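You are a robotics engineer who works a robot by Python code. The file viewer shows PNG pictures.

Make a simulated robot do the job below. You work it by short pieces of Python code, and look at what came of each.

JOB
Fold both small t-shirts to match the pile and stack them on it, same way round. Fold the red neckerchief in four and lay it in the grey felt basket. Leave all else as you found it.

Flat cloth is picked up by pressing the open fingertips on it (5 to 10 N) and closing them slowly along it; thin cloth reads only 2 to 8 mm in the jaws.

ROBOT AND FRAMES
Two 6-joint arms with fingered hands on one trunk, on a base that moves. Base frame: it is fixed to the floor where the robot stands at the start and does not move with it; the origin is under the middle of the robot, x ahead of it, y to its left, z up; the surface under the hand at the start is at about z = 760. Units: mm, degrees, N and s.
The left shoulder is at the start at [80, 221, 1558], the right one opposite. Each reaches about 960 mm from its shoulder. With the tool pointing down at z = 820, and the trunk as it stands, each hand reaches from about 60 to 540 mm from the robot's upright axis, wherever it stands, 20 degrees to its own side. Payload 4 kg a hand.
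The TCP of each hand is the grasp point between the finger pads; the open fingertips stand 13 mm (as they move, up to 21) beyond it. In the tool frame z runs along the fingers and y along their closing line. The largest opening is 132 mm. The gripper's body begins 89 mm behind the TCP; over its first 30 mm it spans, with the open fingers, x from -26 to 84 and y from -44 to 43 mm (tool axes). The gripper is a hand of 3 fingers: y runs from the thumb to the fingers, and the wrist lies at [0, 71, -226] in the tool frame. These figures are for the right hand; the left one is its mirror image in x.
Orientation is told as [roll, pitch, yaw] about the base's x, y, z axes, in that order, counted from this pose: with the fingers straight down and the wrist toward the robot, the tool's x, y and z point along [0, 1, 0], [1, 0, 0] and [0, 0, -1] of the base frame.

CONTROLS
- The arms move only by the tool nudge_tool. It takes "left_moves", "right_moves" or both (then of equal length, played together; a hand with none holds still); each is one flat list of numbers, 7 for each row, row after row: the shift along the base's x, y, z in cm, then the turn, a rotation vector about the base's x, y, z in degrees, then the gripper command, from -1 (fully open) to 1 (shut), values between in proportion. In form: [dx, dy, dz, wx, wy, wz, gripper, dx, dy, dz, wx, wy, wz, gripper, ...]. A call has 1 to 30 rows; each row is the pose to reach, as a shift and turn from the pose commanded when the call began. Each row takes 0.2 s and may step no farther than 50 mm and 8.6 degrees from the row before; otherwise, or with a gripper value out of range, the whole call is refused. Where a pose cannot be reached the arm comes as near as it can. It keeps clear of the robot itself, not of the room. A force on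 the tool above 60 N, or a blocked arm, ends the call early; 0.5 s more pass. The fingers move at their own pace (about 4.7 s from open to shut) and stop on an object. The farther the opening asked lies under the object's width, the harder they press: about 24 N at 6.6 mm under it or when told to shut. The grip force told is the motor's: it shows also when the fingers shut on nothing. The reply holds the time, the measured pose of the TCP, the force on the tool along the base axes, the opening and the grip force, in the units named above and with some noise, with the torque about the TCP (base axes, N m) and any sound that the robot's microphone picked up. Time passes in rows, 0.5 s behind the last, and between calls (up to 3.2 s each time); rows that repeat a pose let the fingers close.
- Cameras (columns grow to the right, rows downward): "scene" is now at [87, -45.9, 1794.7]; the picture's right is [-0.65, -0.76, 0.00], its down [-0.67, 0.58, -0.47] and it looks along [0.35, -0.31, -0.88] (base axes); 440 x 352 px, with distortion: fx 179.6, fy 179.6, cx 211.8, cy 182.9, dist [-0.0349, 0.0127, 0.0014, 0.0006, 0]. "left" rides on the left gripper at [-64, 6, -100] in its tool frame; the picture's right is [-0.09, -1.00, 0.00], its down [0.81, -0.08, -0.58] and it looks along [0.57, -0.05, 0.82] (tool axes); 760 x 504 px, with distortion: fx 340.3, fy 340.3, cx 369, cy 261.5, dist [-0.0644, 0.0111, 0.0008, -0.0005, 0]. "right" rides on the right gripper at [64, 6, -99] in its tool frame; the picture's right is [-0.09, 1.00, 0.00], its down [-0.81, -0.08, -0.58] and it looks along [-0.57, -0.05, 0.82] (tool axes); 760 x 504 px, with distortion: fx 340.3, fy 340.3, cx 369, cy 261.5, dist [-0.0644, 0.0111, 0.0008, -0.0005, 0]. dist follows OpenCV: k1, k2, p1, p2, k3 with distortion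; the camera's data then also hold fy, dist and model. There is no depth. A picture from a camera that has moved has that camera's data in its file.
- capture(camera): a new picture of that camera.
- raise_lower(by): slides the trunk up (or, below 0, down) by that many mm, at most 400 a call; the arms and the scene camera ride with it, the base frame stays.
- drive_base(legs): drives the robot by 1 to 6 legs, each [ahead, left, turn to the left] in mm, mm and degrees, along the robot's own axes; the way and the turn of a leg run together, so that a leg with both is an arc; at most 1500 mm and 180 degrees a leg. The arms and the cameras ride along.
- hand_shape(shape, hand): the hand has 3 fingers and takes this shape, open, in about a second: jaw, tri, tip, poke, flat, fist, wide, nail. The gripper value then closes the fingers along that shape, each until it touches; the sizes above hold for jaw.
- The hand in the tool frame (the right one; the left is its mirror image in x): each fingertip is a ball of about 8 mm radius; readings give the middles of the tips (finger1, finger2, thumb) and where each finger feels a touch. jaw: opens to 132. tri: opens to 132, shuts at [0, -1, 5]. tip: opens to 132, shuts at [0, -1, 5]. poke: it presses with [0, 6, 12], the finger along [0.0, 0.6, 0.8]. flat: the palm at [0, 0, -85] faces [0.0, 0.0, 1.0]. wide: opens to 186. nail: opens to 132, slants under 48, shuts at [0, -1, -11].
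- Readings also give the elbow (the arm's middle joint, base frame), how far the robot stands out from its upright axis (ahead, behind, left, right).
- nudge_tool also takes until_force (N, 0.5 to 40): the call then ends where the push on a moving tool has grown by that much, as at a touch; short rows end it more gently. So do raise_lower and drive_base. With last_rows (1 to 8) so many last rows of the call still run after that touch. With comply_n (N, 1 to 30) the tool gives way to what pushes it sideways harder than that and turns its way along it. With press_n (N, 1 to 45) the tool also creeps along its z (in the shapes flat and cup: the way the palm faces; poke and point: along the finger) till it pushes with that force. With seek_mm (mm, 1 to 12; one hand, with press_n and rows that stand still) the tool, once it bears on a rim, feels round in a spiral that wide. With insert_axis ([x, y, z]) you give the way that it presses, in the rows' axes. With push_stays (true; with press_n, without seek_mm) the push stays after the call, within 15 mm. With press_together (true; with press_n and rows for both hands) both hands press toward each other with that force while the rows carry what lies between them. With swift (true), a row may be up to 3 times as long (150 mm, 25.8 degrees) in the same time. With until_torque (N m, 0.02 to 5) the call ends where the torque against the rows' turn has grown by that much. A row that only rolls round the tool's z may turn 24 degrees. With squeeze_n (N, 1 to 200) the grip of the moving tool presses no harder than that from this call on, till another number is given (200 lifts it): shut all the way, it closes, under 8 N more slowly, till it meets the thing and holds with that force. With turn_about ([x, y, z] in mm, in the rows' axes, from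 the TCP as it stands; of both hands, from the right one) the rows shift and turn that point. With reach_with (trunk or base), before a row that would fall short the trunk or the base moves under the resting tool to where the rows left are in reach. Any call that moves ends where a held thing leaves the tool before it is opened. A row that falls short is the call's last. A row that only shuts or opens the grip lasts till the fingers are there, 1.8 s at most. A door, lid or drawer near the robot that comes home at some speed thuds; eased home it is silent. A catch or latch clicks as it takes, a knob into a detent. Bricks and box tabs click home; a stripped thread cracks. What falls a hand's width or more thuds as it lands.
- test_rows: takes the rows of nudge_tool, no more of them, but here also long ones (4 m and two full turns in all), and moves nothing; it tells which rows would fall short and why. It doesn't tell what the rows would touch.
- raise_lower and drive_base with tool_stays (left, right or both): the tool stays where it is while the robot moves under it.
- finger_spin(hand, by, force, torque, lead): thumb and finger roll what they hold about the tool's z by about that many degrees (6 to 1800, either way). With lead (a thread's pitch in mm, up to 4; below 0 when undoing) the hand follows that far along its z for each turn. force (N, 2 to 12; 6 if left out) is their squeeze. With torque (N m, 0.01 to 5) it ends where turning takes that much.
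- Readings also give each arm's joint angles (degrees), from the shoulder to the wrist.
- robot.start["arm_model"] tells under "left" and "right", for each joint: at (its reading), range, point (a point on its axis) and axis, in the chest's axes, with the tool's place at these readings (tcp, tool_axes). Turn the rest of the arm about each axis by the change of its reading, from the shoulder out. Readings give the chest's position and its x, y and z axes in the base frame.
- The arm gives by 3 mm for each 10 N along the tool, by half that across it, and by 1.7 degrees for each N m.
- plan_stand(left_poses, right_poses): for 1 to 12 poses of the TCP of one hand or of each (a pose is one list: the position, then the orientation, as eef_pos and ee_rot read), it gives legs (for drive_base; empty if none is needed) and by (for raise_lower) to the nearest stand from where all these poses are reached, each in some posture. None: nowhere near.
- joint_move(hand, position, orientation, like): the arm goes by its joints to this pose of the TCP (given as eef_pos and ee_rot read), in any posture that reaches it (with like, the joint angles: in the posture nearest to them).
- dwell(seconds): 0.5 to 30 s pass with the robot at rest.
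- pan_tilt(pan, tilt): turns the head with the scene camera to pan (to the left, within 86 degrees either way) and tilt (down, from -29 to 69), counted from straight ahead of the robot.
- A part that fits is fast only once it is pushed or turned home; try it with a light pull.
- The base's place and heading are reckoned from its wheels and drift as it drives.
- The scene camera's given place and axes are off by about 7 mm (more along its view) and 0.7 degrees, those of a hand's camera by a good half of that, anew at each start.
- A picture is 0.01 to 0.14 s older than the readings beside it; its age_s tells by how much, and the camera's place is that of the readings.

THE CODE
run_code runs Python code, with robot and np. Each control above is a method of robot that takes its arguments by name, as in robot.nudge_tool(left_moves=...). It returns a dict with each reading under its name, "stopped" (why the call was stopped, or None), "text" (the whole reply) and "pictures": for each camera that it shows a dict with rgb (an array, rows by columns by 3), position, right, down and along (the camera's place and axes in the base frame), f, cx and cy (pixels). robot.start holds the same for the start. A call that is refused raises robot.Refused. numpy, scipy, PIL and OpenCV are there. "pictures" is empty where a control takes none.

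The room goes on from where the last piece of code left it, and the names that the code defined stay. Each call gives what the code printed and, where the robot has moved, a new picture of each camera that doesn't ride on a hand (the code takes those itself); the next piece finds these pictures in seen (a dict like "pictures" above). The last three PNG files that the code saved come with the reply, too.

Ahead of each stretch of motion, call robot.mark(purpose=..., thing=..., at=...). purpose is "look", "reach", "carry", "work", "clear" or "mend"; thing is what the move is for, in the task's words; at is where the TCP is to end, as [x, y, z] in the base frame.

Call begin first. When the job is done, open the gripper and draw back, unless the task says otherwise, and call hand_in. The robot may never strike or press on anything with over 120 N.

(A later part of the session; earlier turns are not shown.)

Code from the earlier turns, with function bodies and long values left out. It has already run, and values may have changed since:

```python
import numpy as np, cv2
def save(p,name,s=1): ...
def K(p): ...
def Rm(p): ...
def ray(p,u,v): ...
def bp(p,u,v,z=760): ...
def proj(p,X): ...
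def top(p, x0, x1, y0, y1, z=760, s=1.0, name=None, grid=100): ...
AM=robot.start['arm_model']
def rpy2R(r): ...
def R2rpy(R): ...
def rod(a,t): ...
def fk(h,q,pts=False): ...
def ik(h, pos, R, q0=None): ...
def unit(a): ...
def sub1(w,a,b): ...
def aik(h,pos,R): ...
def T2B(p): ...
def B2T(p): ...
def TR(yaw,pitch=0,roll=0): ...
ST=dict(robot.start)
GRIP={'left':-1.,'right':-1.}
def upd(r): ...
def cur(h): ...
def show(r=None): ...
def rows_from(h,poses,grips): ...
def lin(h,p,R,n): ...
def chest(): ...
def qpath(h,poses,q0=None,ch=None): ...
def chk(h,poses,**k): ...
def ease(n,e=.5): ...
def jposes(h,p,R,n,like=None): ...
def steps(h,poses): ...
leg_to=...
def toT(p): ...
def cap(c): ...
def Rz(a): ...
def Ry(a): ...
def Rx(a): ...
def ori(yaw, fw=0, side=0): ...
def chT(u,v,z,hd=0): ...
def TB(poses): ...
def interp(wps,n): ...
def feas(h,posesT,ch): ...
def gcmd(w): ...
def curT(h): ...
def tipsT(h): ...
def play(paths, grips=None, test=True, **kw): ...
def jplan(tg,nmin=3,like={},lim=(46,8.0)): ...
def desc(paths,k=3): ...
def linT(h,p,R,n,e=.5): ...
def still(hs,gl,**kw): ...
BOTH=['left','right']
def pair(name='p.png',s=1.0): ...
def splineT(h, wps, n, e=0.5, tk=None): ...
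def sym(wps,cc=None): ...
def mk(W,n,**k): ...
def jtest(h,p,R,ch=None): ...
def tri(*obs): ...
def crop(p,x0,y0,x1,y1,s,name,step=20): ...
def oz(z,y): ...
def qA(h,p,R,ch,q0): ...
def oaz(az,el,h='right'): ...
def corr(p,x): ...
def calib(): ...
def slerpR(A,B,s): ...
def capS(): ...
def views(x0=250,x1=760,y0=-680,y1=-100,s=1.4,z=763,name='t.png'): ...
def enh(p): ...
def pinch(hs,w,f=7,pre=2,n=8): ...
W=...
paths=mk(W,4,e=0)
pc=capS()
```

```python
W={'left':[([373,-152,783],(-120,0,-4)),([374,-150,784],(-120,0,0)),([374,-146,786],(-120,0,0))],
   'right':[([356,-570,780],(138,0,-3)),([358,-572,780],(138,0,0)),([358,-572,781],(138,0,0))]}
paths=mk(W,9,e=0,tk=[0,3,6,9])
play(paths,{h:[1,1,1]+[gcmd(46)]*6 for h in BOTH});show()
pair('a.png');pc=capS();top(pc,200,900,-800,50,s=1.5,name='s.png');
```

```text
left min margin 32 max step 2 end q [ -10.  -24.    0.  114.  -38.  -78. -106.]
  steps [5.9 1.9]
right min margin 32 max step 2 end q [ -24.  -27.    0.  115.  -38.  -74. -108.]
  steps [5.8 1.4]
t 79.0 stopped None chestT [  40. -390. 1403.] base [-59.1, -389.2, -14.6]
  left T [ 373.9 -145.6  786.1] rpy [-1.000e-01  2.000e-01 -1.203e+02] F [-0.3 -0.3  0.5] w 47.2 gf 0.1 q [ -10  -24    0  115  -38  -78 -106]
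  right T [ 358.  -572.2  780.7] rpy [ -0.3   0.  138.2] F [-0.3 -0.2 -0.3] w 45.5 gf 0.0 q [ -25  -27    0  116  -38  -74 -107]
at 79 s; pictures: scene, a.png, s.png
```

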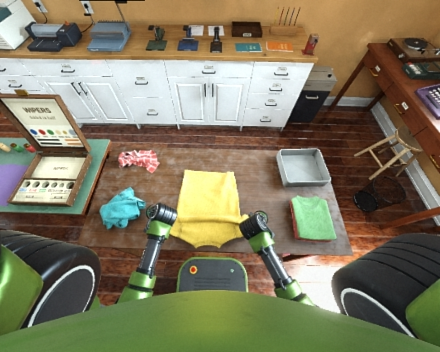

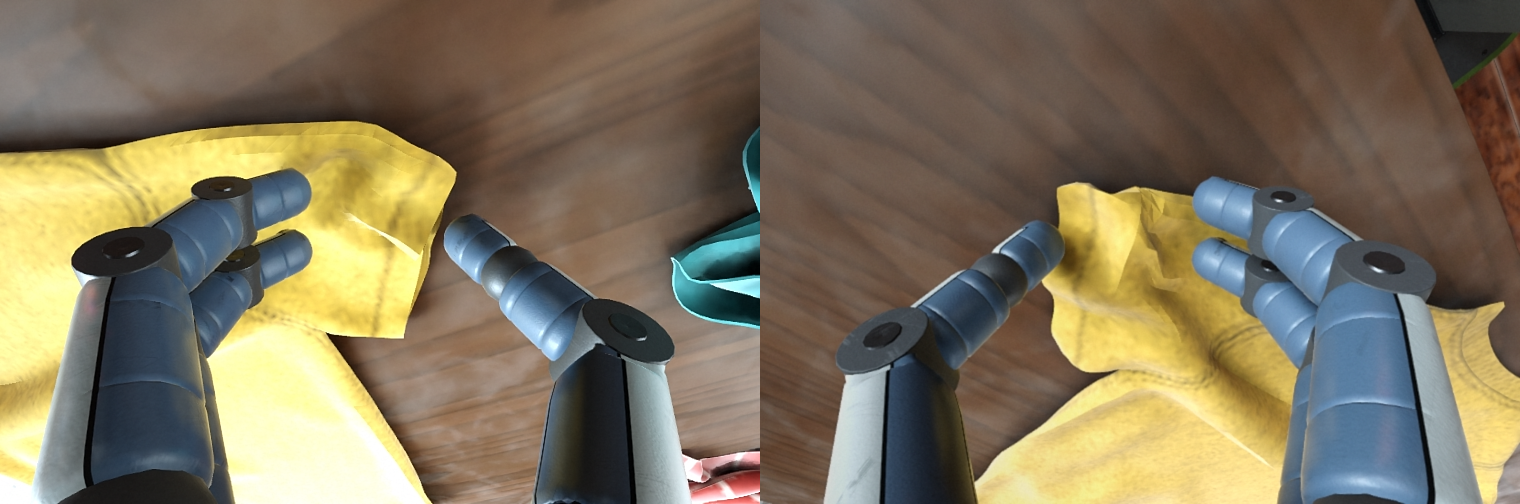

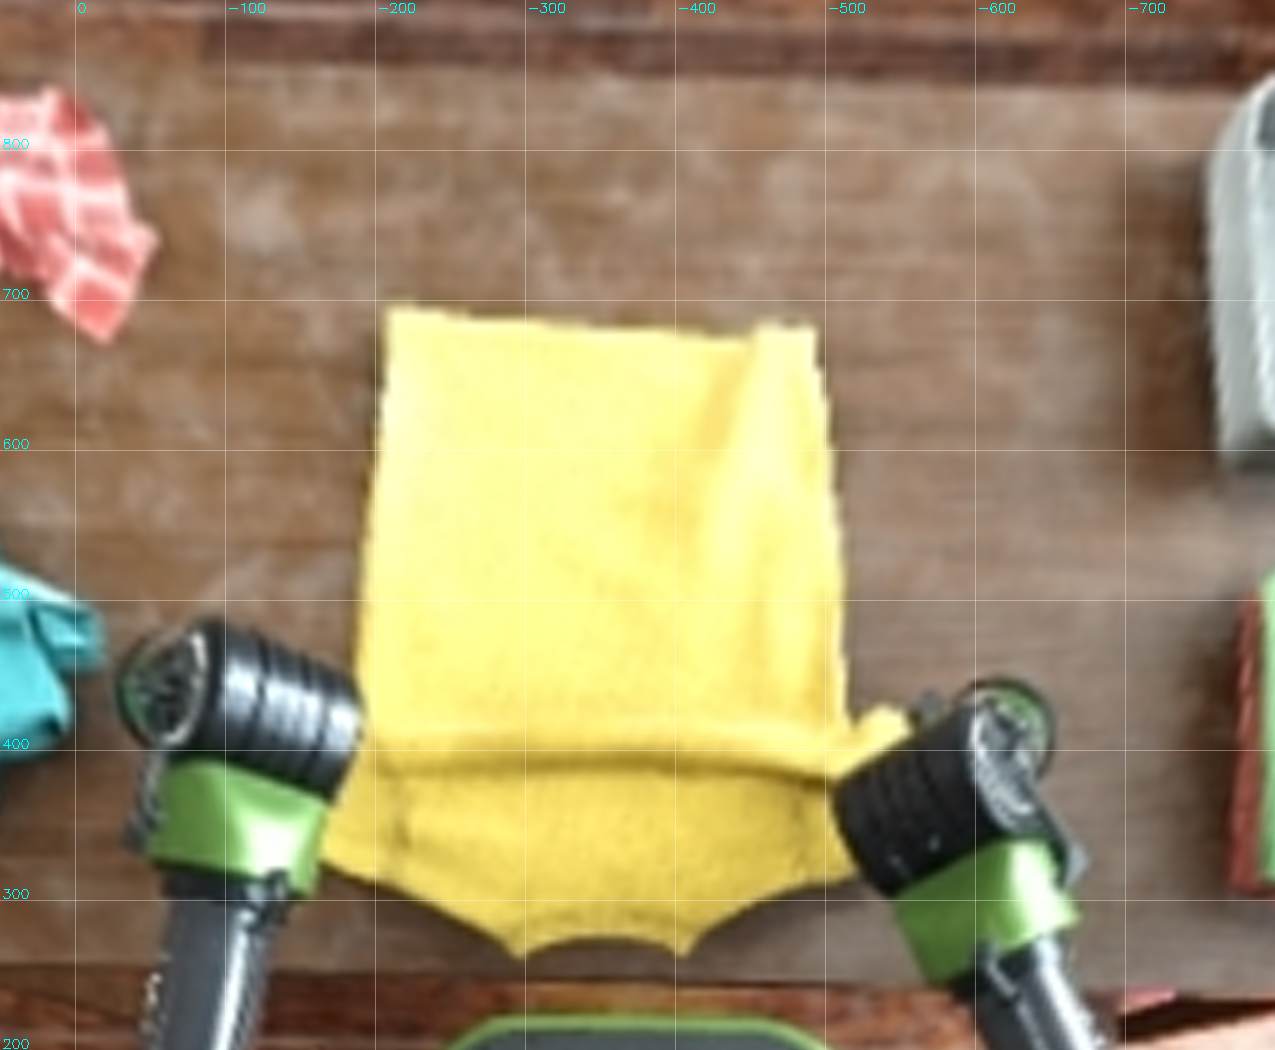

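```python
robot.mark(purpose='reach',thing='yellow t-shirt, hem corners',at=T2B([660,-500,778]).tolist())
W={'left':[([385,-146,835],(-125,0,0)),([620,-185,855],(-160,0,0))],
   'right':[([370,-572,830],(140,0,0)),([620,-535,855],(160,0,0))]}
paths=mk(W,10)
play(paths);show()
pair('a.png');views(250,760,-650,-80);pc=capS();top(pc,200,900,-800,50,s=1.5,name='s.png');
```

```text
left min margin 19 max step 6 end q [  -6.    9.    0.   94.  -17.  -67. -153.]
  steps [39.7  5.1]
right min margin 24 max step 6 end q [ -13.   10.    0.   92.  -22.  -69. -146.]
  steps [42.2  3.1]
t 81.5 stopped None chestT [  43. -390. 1403.] base [-59.1, -389.3, -14.6]
  left T [ 620.  -184.4  854.9] rpy [  -0.2    0.2 -159.9] F [-0.1 -0.  -0.1] w 47.2 gf 0.1 q [  -6    8    0   95  -18  -67 -153]
  right T [ 619.9 -535.3  854.9] rpy [1.000e-01 1.000e-01 1.598e+02] F [-0.2 -0.1 -0.5] w 45.5 gf 0.1 q [ -13   10    0   94  -22  -70 -145]
at 82 s; pictures: scene, a.png, t.png, s.png
```

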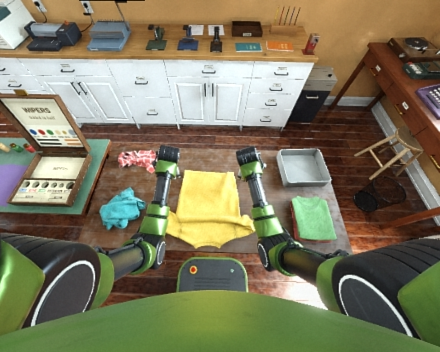

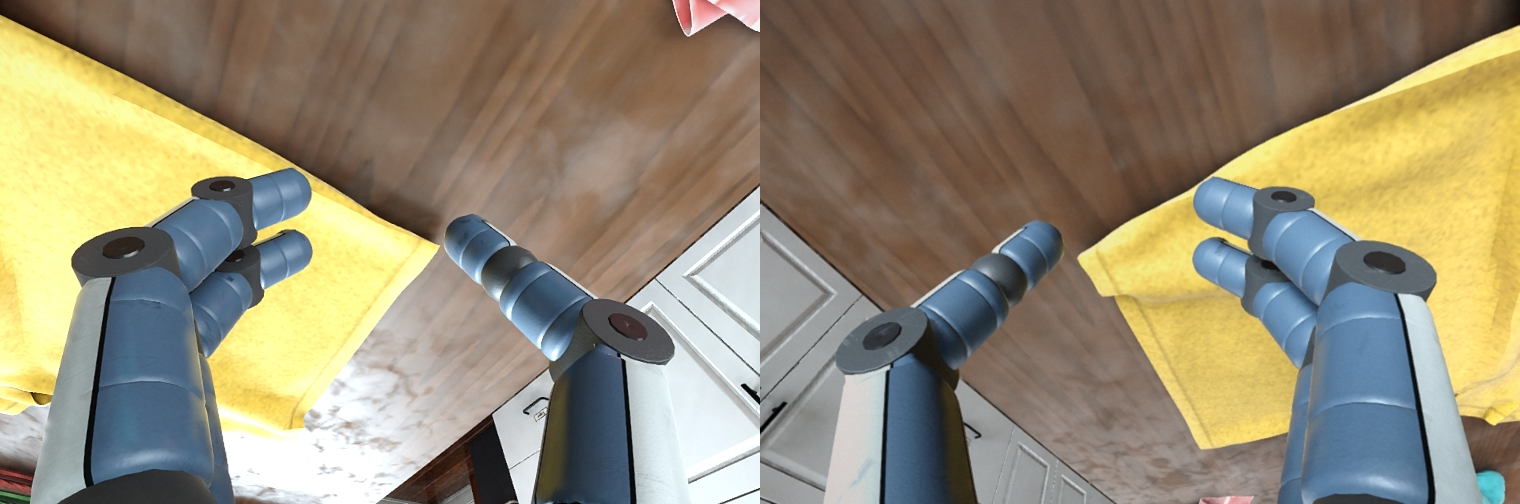

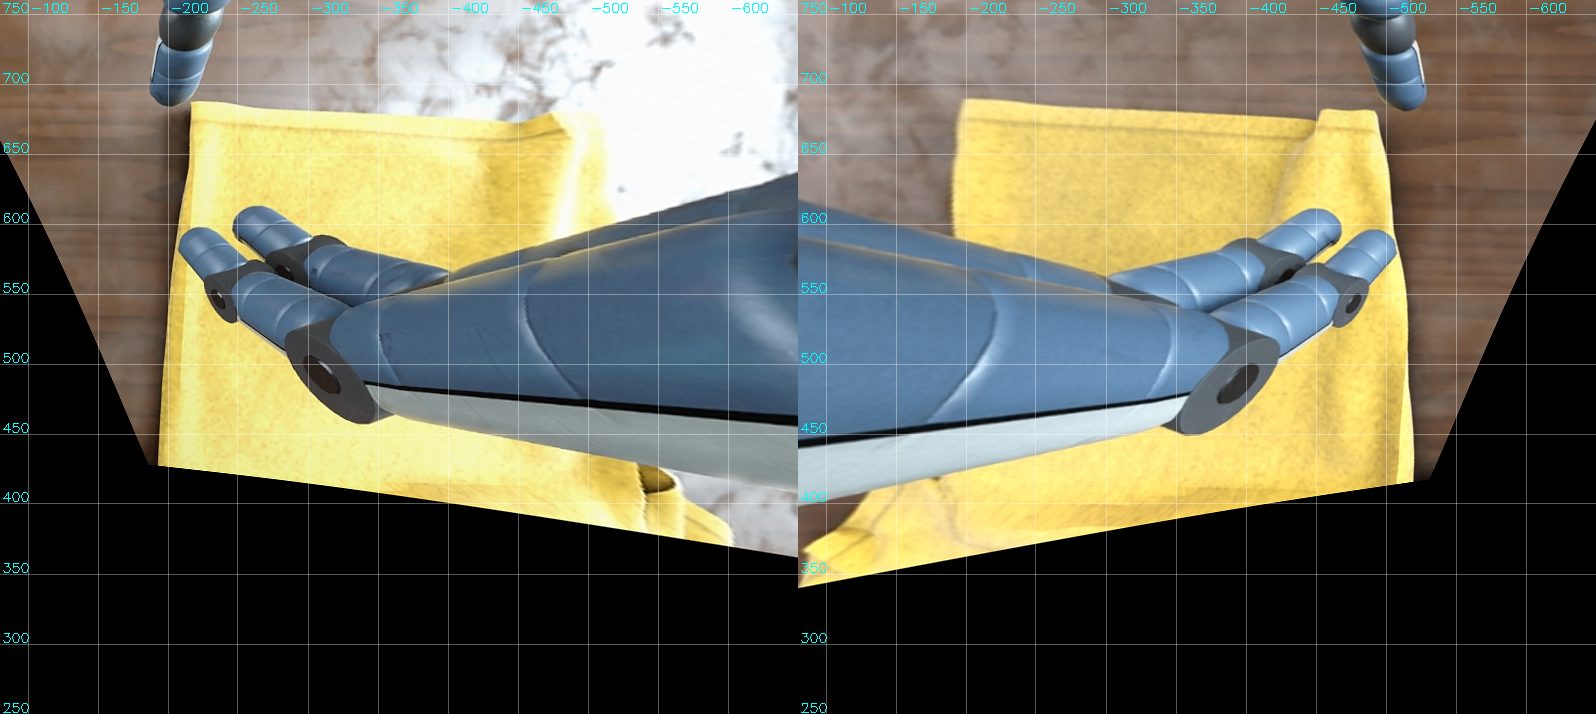

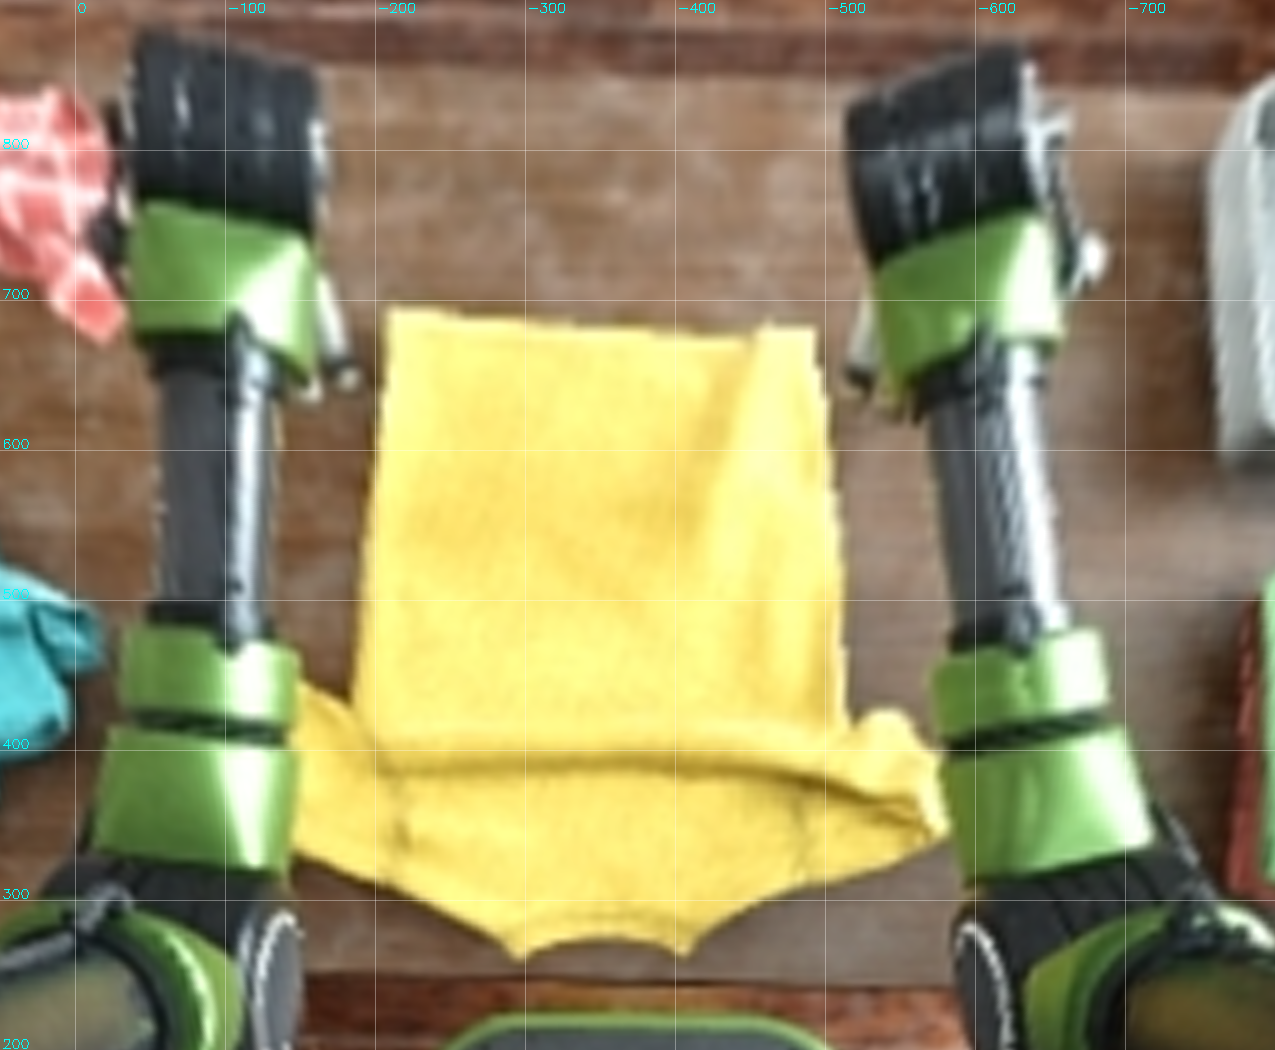

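```python
robot.mark(purpose='work',thing='yellow t-shirt: smooth it flat',at=T2B([682,-452,777]).tolist())
W={'left':[([640,-240,810],(-168,0,0)),([642,-252,781],(-170,0,0))],
   'right':[([632,-452,815],(168,0,0)),([632,-432,781],(170,0,0))]}
play(mk(W,6,tk=[0,4,6]))
still(BOTH,[GRIP['left']]*2,press_n=3);show()
pl0,_=curT('left');pr0,_=curT('right')
paths={'left':linT('left',pl0+[38,10,0],ori(-170),7),'right':linT('right',pr0+[46,-10,0],ori(170),7)}
play(paths,press_n=3);show()
pair('a.png');pc=capS();top(pc,200,900,-800,50,s=1.5,name='s.png');
```

```text
left min margin 19 max step 4 end q [ -12.   13.    0.   76.  -18.  -53. -152.]
  steps [22.   2.4]
right min margin 27 max step 4 end q [ -23.   16.    0.   72.  -25.  -56. -139.]
  steps [27.6  2.5]
t 84.6 stopped None chestT [  43. -390. 1403.] base [-59.1, -389.2, -14.6]
  left T [ 641.9 -252.2  778.7] rpy [ 5.000e-01 -1.000e-01 -1.701e+02] F [-0.1  0.1  0.8] w 47.2 gf 0.1 q [ -12   13    0   77  -17  -53 -152]
  right T [ 632.1 -431.6  779.2] rpy [ 0.000e+00 -1.000e-01  1.701e+02] F [ 0.2 -0.7  0.8] w 45.5 gf 0.1 q [ -23   16    0   73  -25  -56 -139]
t 87.0 stopped None chestT [  43. -390. 1403.] base [-59.1, -389.2, -14.6]
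  left T [ 680.2 -242.3  776. ] rpy [  -0.3   -0.2 -170.1] F [-0.9 -1.6  4.4] w 44.6 gf 0.1 q [ -10   19    0   67  -17  -50 -154]
  right T [ 677.5 -441.6  777.1] rpy [-1.0e-01 -2.0e-01  1.7e+02] F [-0.9  1.6  2.4] w 45.9 gf 0.0 q [ -20   23    0   62  -24  -52 -140]
at 87 s; pictures: scene, a.png, s.png
```

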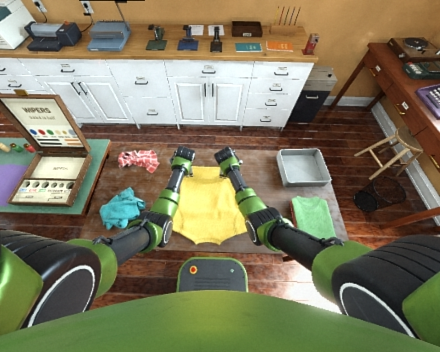

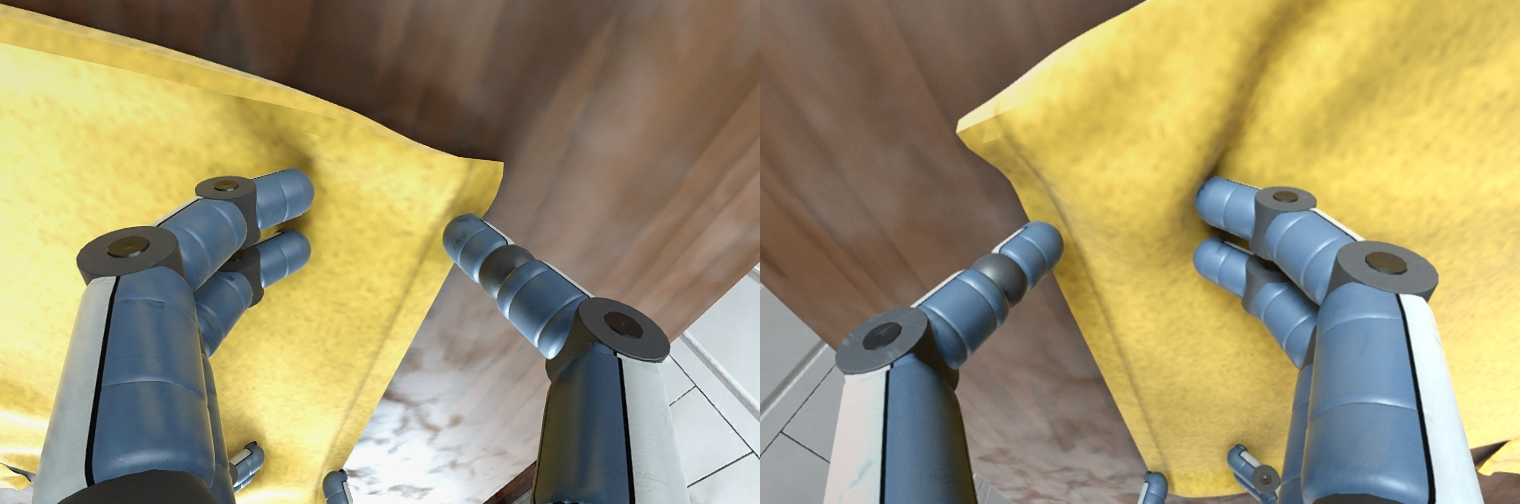

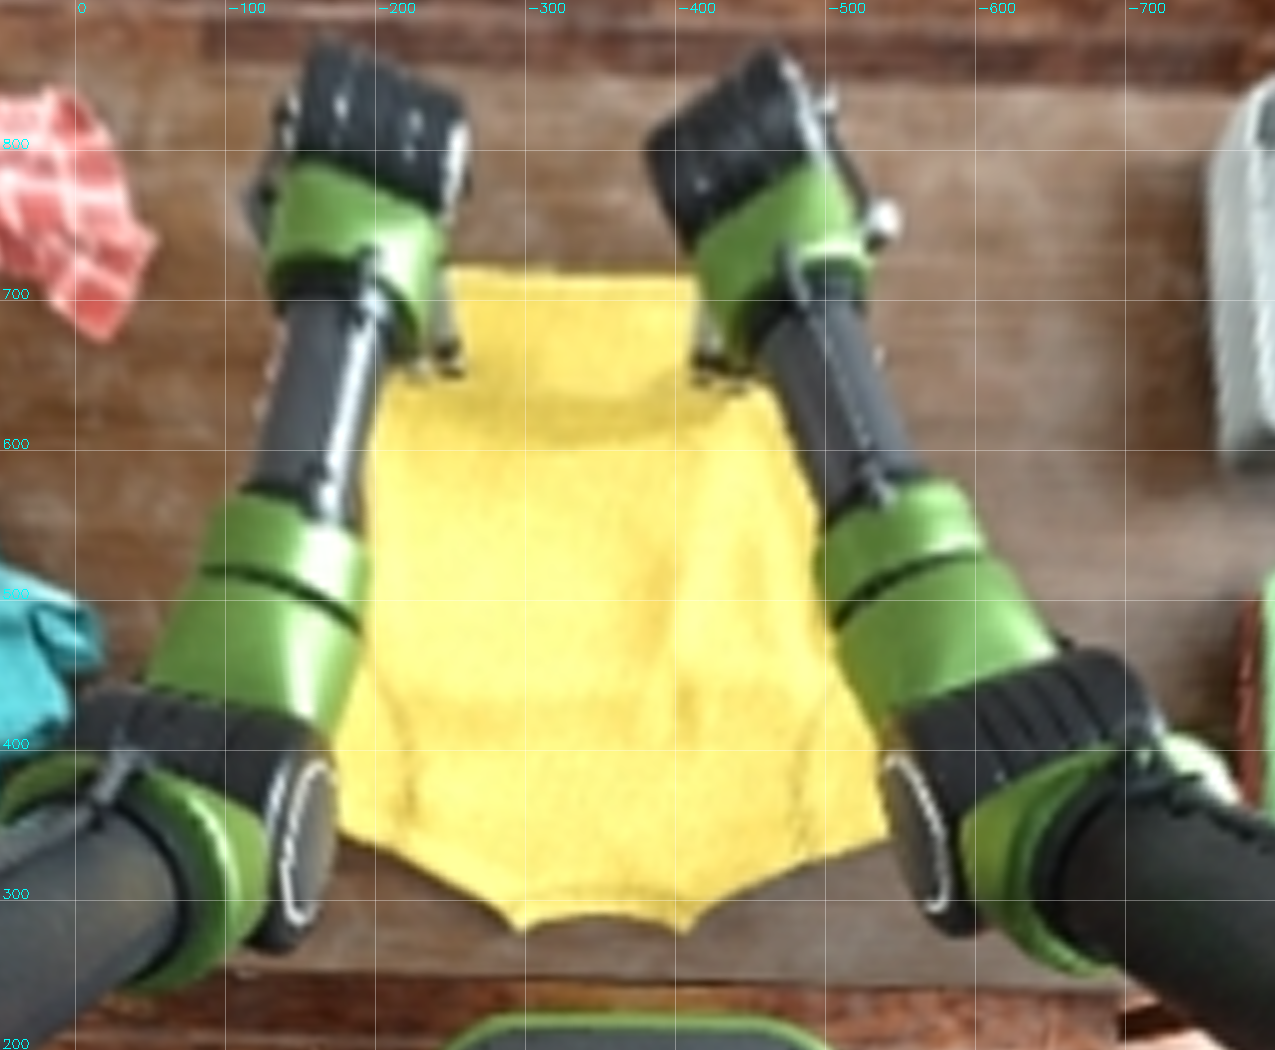

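```python
def caps(h,q,ch):
    cc,Rc=ch; pos,Rt,pts=fk(h,q,True); W_=lambda x:B2T(cc+Rc@x)
    S,E,Wr=pts[1],pts[3],pts[5]; f=unit(Wr-E)
    m=AM[h]; R=np.eye(3)
    for i in range(5):
        if i!=2: R=R@rod(unit(m['axis'][i]),np.radians(q[i]-m['at'][i]))
    a5=R@unit(m['axis'][5]); sx=1 if h=='right' else -1
    tp=lambda x:pos+Rt@np.array([sx*x[0],x[1],x[2]])
    L=[(S,E,55),(E,E+f*130,58),(E+f*130,Wr,36),(Wr-a5*25,Wr+a5*25,52),(Wr,tp([0,0,-135]),42),(tp([0,0,-120]),tp([0,0,-100]),44),(tp([40,6,-105]),tp([70,6,-105]),16),(tp([0,30,-90]),tp([0,50,-35]),24),(tp([0,-30,-90]),tp([0,-50,-35]),14),(tp([0,0,-25]),tp([0,0,-15]),26)]
    return [(W_(a),W_(b),r) for a,b,r in L]
def segd(a,b,c_,d):
    s=np.linspace(0,1,9)[:,None]; A=a+(b-a)*s; e=d-c_; t=np.clip((A-c_)@e/(e@e),0,1)[:,None]; return np.linalg.norm(A-(c_+t*e),axis=1).min()
def clear(ql,qr,ch): return min(segd(a,b,c_,d)-r1-r2 for a,b,r1 in caps('left',ql,ch) for c_,d,r2 in caps('right',qr,ch))
def evalW(W,ch,n=3,verbose=True):
    Q={};mg={}
    for h in W:
        ps=interp([(np.array(p,float),o if isinstance(o,np.ndarray) else ori(*o)) for p,o in W[h]],n)
        r=[qA(h,p,R,ch,None) for p,R in ps]; Q[h]=[x[0] for x in r]; mg[h]=round(min(x[1] for x in r))
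    cl=min([clear(a,b,ch) for a,b in zip(Q['left'],Q['right']) if a is not None and b is not None] or [0]) if len(W)==2 else None
    return mg,None if cl is None else round(cl)
def mir(W,cc): return {('left' if h=='right' else 'right'):[([p[0],2*cc-p[1],p[2]],(-o[0],o[1],-o[2])) for p,o in W[h]] for h in W}
c=-352
for st in [(80,-352,1400),(80,-352,1370),(100,-352,1400),(80,-390,1400)]:
  for yaw,sd in [(165,0),(165,20),(150,30),(165,35)]:
    W={'left':[([685,-485,775],(-175,0,0)),([685,-435,835],(-175,0,0)),([685,-385,790],(-175,0,0))],
       'right':[([390,-577,775],(165,0,0)),([390,-440,890],(yaw,0,sd/2)),([390,-300,795],(yaw,0,sd))]}
    print(st,yaw,sd,evalW(W,chT(*st)))
```

```text
(80, -352, 1400) 165 0 ({'left': 34, 'right': 15}, -51)
(80, -352, 1400) 165 20 ({'left': 34, 'right': 12}, 16)
(80, -352, 1400) 150 30 ({'left': 34, 'right': 12}, 33)
(80, -352, 1400) 165 35 ({'left': 34, 'right': 11}, 65)
(80, -352, 1370) 165 0 ({'left': 33, 'right': 11}, -57)
(80, -352, 1370) 165 20 ({'left': 33, 'right': 8}, 9)
(80, -352, 1370) 150 30 ({'left': 33, 'right': 8}, 24)
(80, -352, 1370) 165 35 ({'left': 33, 'right': 7}, 54)
(100, -352, 1400) 165 0 ({'left': 36, 'right': 13}, -50)
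(100, -352, 1400) 165 20 ({'left': 36, 'right': 10}, 18)
(100, -352, 1400) 150 30 ({'left': 36, 'right': 11}, 35)
(100, -352, 1400) 165 35 ({'left': 36, 'right': 10}, 65)
(80, -390, 1400) 165 0 ({'left': 31, 'right': 18}, -73)
(80, -390, 1400) 165 20 ({'left': 31, 'right': 15}, -3)
(80, -390, 1400) 150 30 ({'left': 31, 'right': 15}, 15)
(80, -390, 1400) 165 35 ({'left': 31, 'right': 13}, 50)
at 87 s; pictures: none, as the robot has not moved
```

```python
robot.mark(purpose='reach',thing='yellow t-shirt, right sleeve and hem corner',at=T2B([390,-575,778]).tolist())
W={'left':[([678,-246,810],(-170,0,0)),([650,-340,860],(-172,0,0))],
   'right':[([672,-446,810],(170,0,0)),([480,-600,880],(168,0,0))]}
play(mk(W,9,tk=[0,2.2,9]))
upd(robot.drive_base(legs=[leg_to([80,-352])]))
W={'left':[([680,-470,840],(-175,0,0))],'right':[([395,-590,860],(165,0,0))]}
play(mk(W,6));show()
pair('a.png');views(250,760,-650,-80);pc=capS();top(pc,200,900,-800,50,s=1.5,name='s.png');
```

```text
left min margin 17 max step 3 end q [ -22.   18.    0.   82.  -20.  -66. -148.]
  steps [21.5  0.4]
right min margin 9 max step 10 end q [  -5.  -12.    0.  121.  -11.  -71. -163.]
  steps [53.3  0.4]
Traceback (most recent call last):
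  File "code45", line 5, in <module>
    play(mk(W,9,tk=[0,2.2,9]))
    ~~~~^^^^^^^^^^^^^^^^^^^^^^
  File "code11", line 16, in play
    r=upd(robot.nudge_tool(**args,**kw))
          ~~~~~~~~~~~~~~~~^^^^^^^^^^^^^
Refused: row 7 steps farther than a row can; nothing moved
at 87 s; pictures: scene
```

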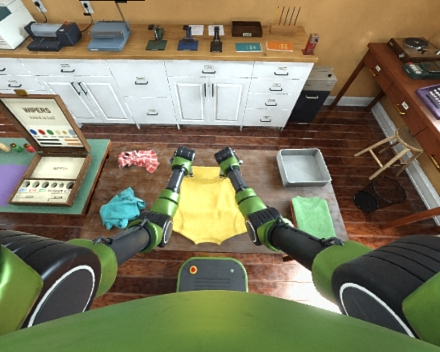

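```python
def mk(W,n,**k):
    while True:
        paths={h:splineT(h,W[h],n,**k) for h in W}
        s=np.array([steps(h,paths[h]) for h in paths]).max(0)
        if (s[0]<46 and s[1]<8) or n>=30: break
        n+=1
    for h in paths: chk(h,paths[h])
    print('  rows',n,'steps',s.round(1))
    return paths
W={'left':[([678,-246,810],(-170,0,0)),([650,-360,860],(-172,0,0))],
   'right':[([672,-446,810],(170,0,0)),([430,-600,880],(165,0,0))]}
play(mk(W,9,tk=[0,2,9]))
upd(robot.drive_base(legs=[leg_to([80,-352])]))
W={'left':[([680,-470,840],(-175,0,0))],'right':[([395,-590,860],(165,0,0))]}
play(mk(W,6));show()
pair('a.png');views(250,760,-650,-80);pc=capS();top(pc,200,900,-800,50,s=1.5,name='s.png');
```

```text
left min margin 17 max step 3 end q [ -24.   20.    0.   81.  -22.  -66. -146.]
right min margin 14 max step 9 end q [  -6.  -20.    0.  128.  -14.  -70. -158.]
  rows 12 steps [45.5  0.8]
left min margin 29 max step 5 end q [ -38.   32.    0.   58.  -29.  -62. -130.]
right min margin 9 max step 3 end q [   1.  -34.    0.  132.  -11.  -60. -163.]
  rows 6 steps [30.9  0.7]
t 94.3 stopped None chestT [  82. -351. 1403.] base [-7.5, -354.5, -14.1]
  left T [ 680.8 -469.4  839.8] rpy [-1.00e-01 -2.00e-01 -1.75e+02] F [0.3 0.7 0.1] w 45.9 gf 0.1 q [ -38   31    0   60  -29  -62 -130]
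  right T [ 396.1 -589.5  859.7] rpy [2.000e-01 1.000e-01 1.652e+02] F [0.6 0.2 0. ] w 45.9 gf 0.1 q [   0  -34    0  133  -11  -60 -163]
at 94 s; pictures: scene, a.png, t.png, s.png
```

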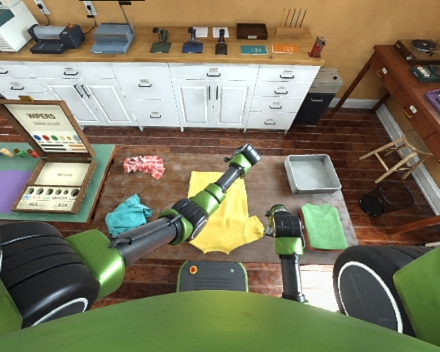

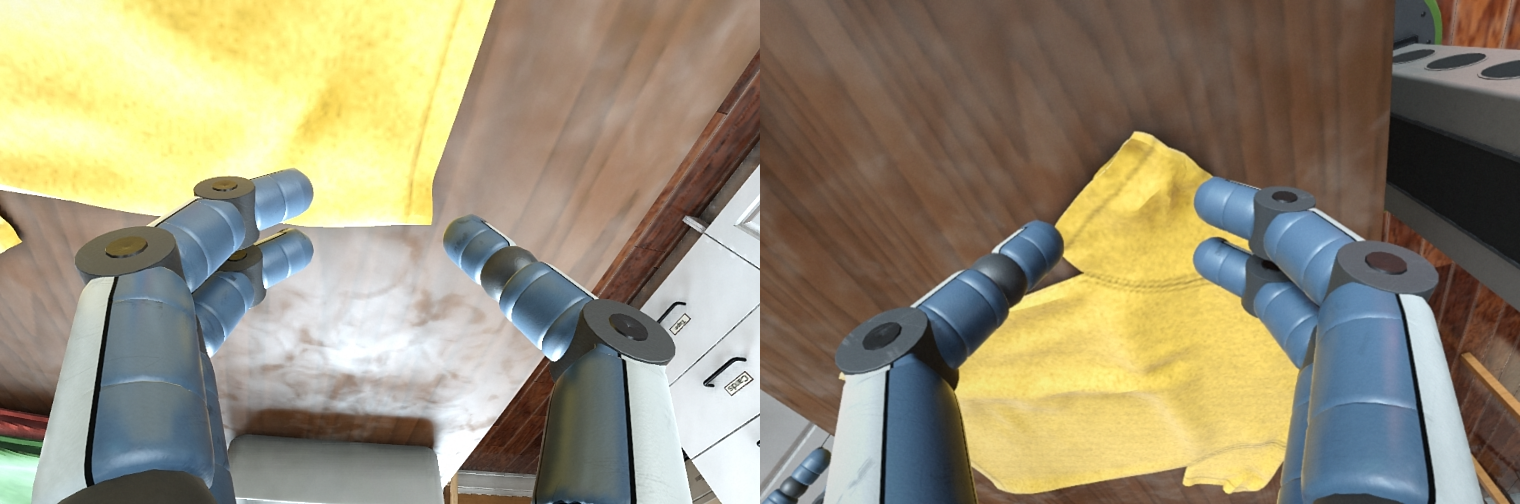

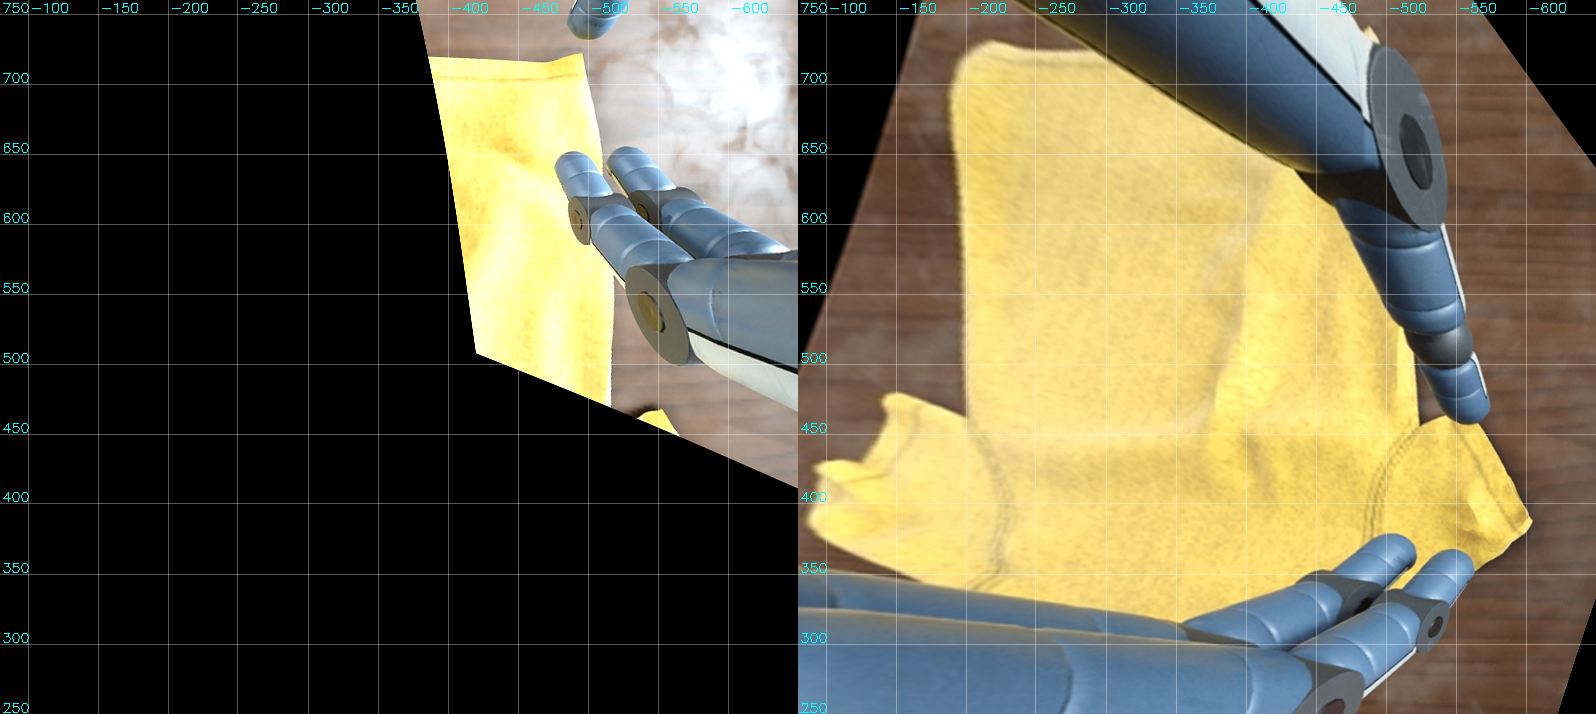

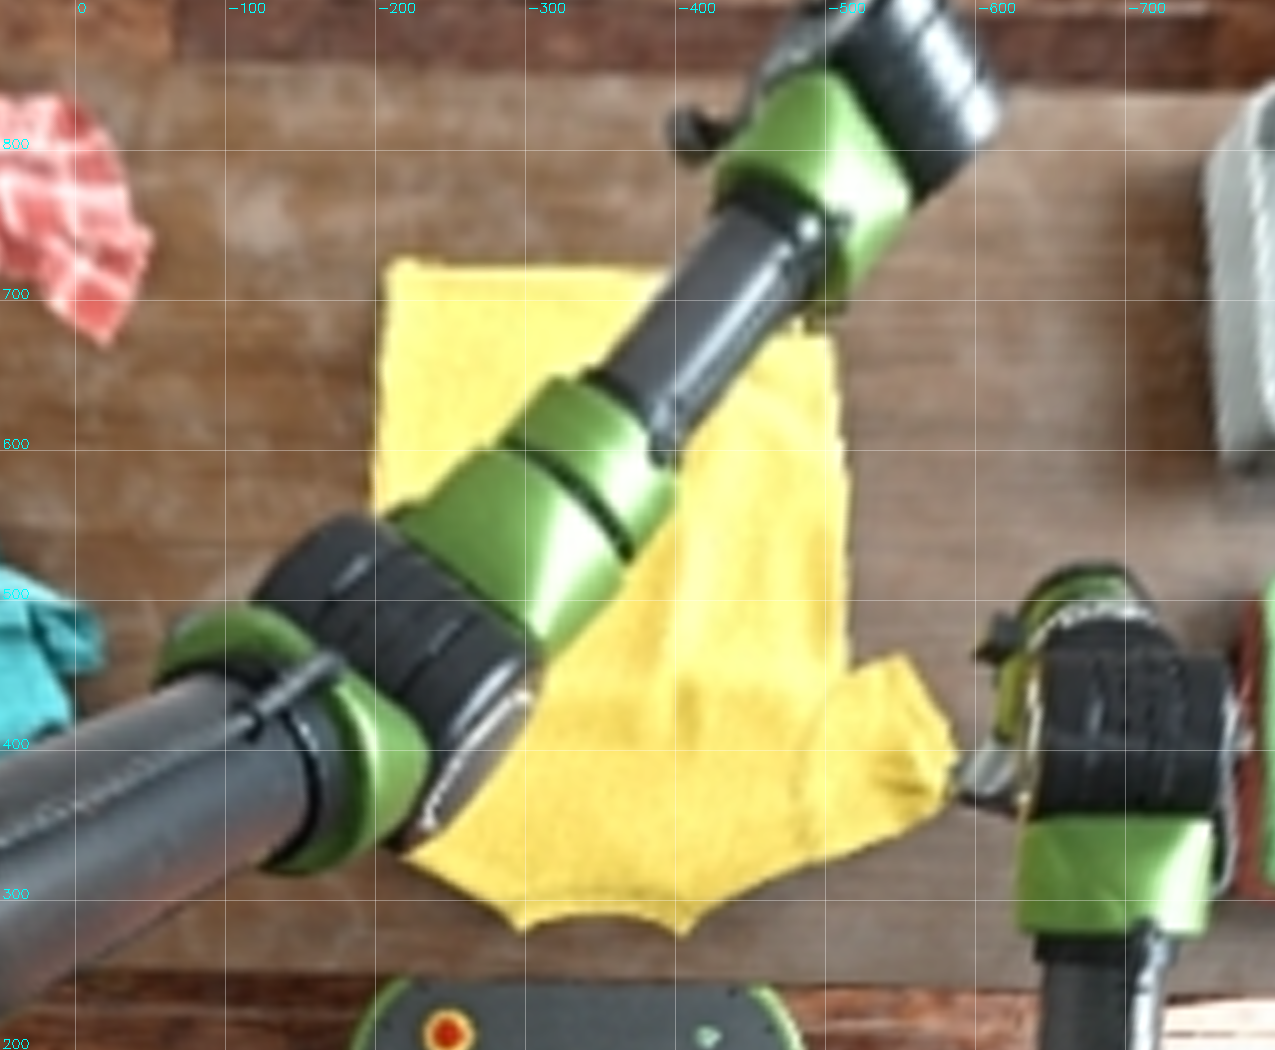

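```python
W={'left':[([678,-488,805],(-175,0,0)),([678,-490,780],(-175,0,0))],'right':[([401,-566,808],(170,0,0)),([402,-563,780],(170,0,0))]}
play(mk(W,5,tk=[0,3,5]),{h:gcmd(40) for h in BOTH})
pinch(BOTH,40,pre=3)
pair('a.png')
```

```text
left min margin 35 max step 5 end q [ -40.   38.    0.   37.  -36.  -50. -118.]
right min margin 9 max step 4 end q [  -6.  -32.    0.  118.  -14.  -49. -158.]
  rows 5 steps [21.9  2.1]
t 100.8 stopped None chestT [  81. -351. 1403.] base [-7.5, -354.5, -14.1]
  left T [ 677.6 -490.2  773.2] rpy [   0.4    0.2 -175. ] F [-2.1 -1.3  6.7] w 8.9 gf 24.1 q [ -40   38    0   37  -36  -49 -117]
  right T [ 401.4 -562.2  773.1] rpy [-3.000e-01 -1.000e-01  1.699e+02] F [0.8 0.6 6.4] w 10.6 gf 23.8 q [  -6  -32    0  117  -14  -48 -157]
left [[-12.3, 7.9, 3.0], [11.9, 7.6, 3.2], [0.6, -6.1, 0.2]]
right [[11.6, 7.3, 1.9], [-12.8, 6.6, 3.8], [0.3, -6.5, -0.5]]
at 101 s; pictures: scene, a.png
```

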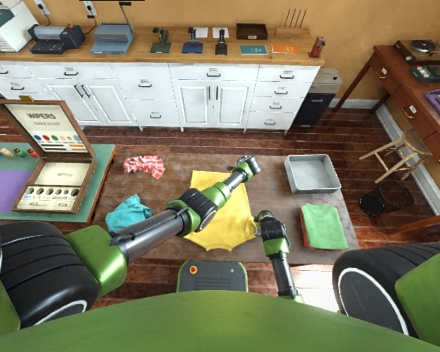

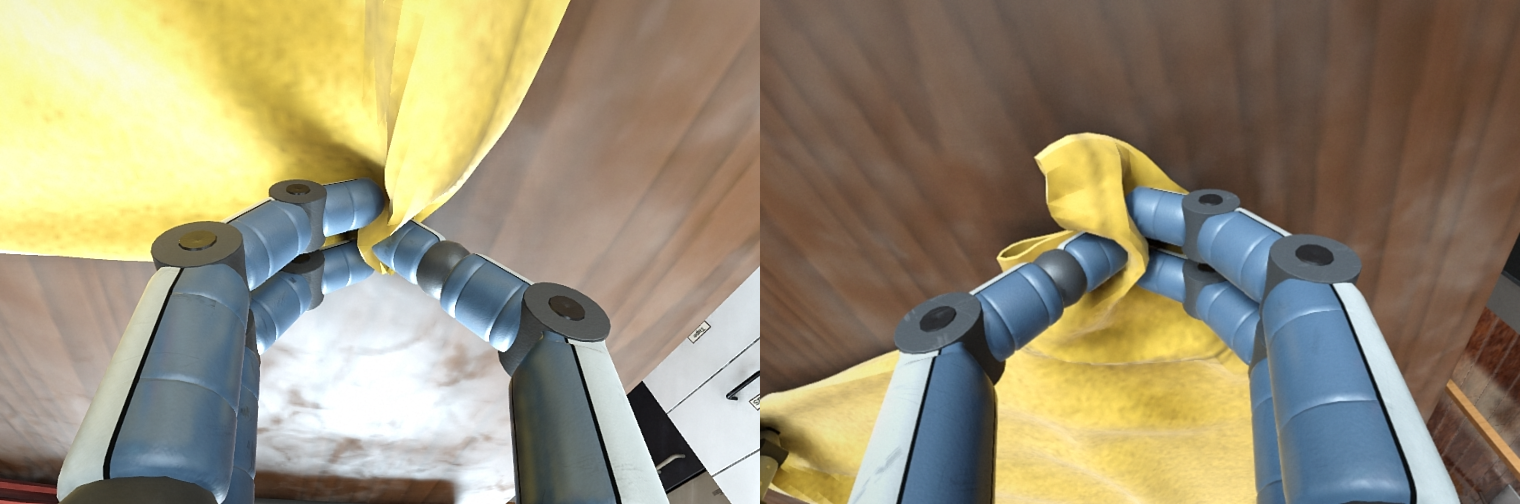

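```python
robot.mark(purpose='work',thing='yellow t-shirt: fold the right side in',at=T2B([402,-331,790]).tolist())
W={'left':[([670,-484,800],(-175,0,0)),([668,-440,822],(-175,0,0)),([668,-402,812],(-175,0,0)),([670,-386,790],(-175,0,0))],
   'right':[([404,-540,825],(168,0,3)),([405,-447,865],(166,0,10)),([404,-362,838],(165,0,18)),([402,-331,794],(165,0,22))]}
paths=mk(W,14,tk=[0,1,2.2,3.3,4])
play(paths);show()
pair('a.png');pc=capS();top(pc,200,900,-800,50,s=1.5,name='s.png');views(250,760,-650,-80,z=770)
```

```text
left min margin 35 max step 5 end q [ -31.   22.    0.   65.  -27.  -56. -135.]
right min margin 14 max step 7 end q [ -44.  -21.    0.  112.  -23.  -59. -107.]
  rows 14 steps [34.   2.6]
t 104.1 stopped None chestT [  83. -350. 1403.] base [-7.5, -354.5, -14.1]
  left T [ 669.8 -384.9  787.4] rpy [  -0.2    0.  -175. ] F [-0.4 -0.1  1.1] w 8.2 gf 24.2 q [ -31   21    0   66  -27  -56 -135]
  right T [ 401.8 -331.   791.1] rpy [-21.   -5.7 165.9] F [ 1.7 -0.3  0. ] w 9.9 gf 24.4 q [ -45  -21    0  112  -24  -59 -106]
at 104 s; pictures: scene, a.png, s.png, t.png
```

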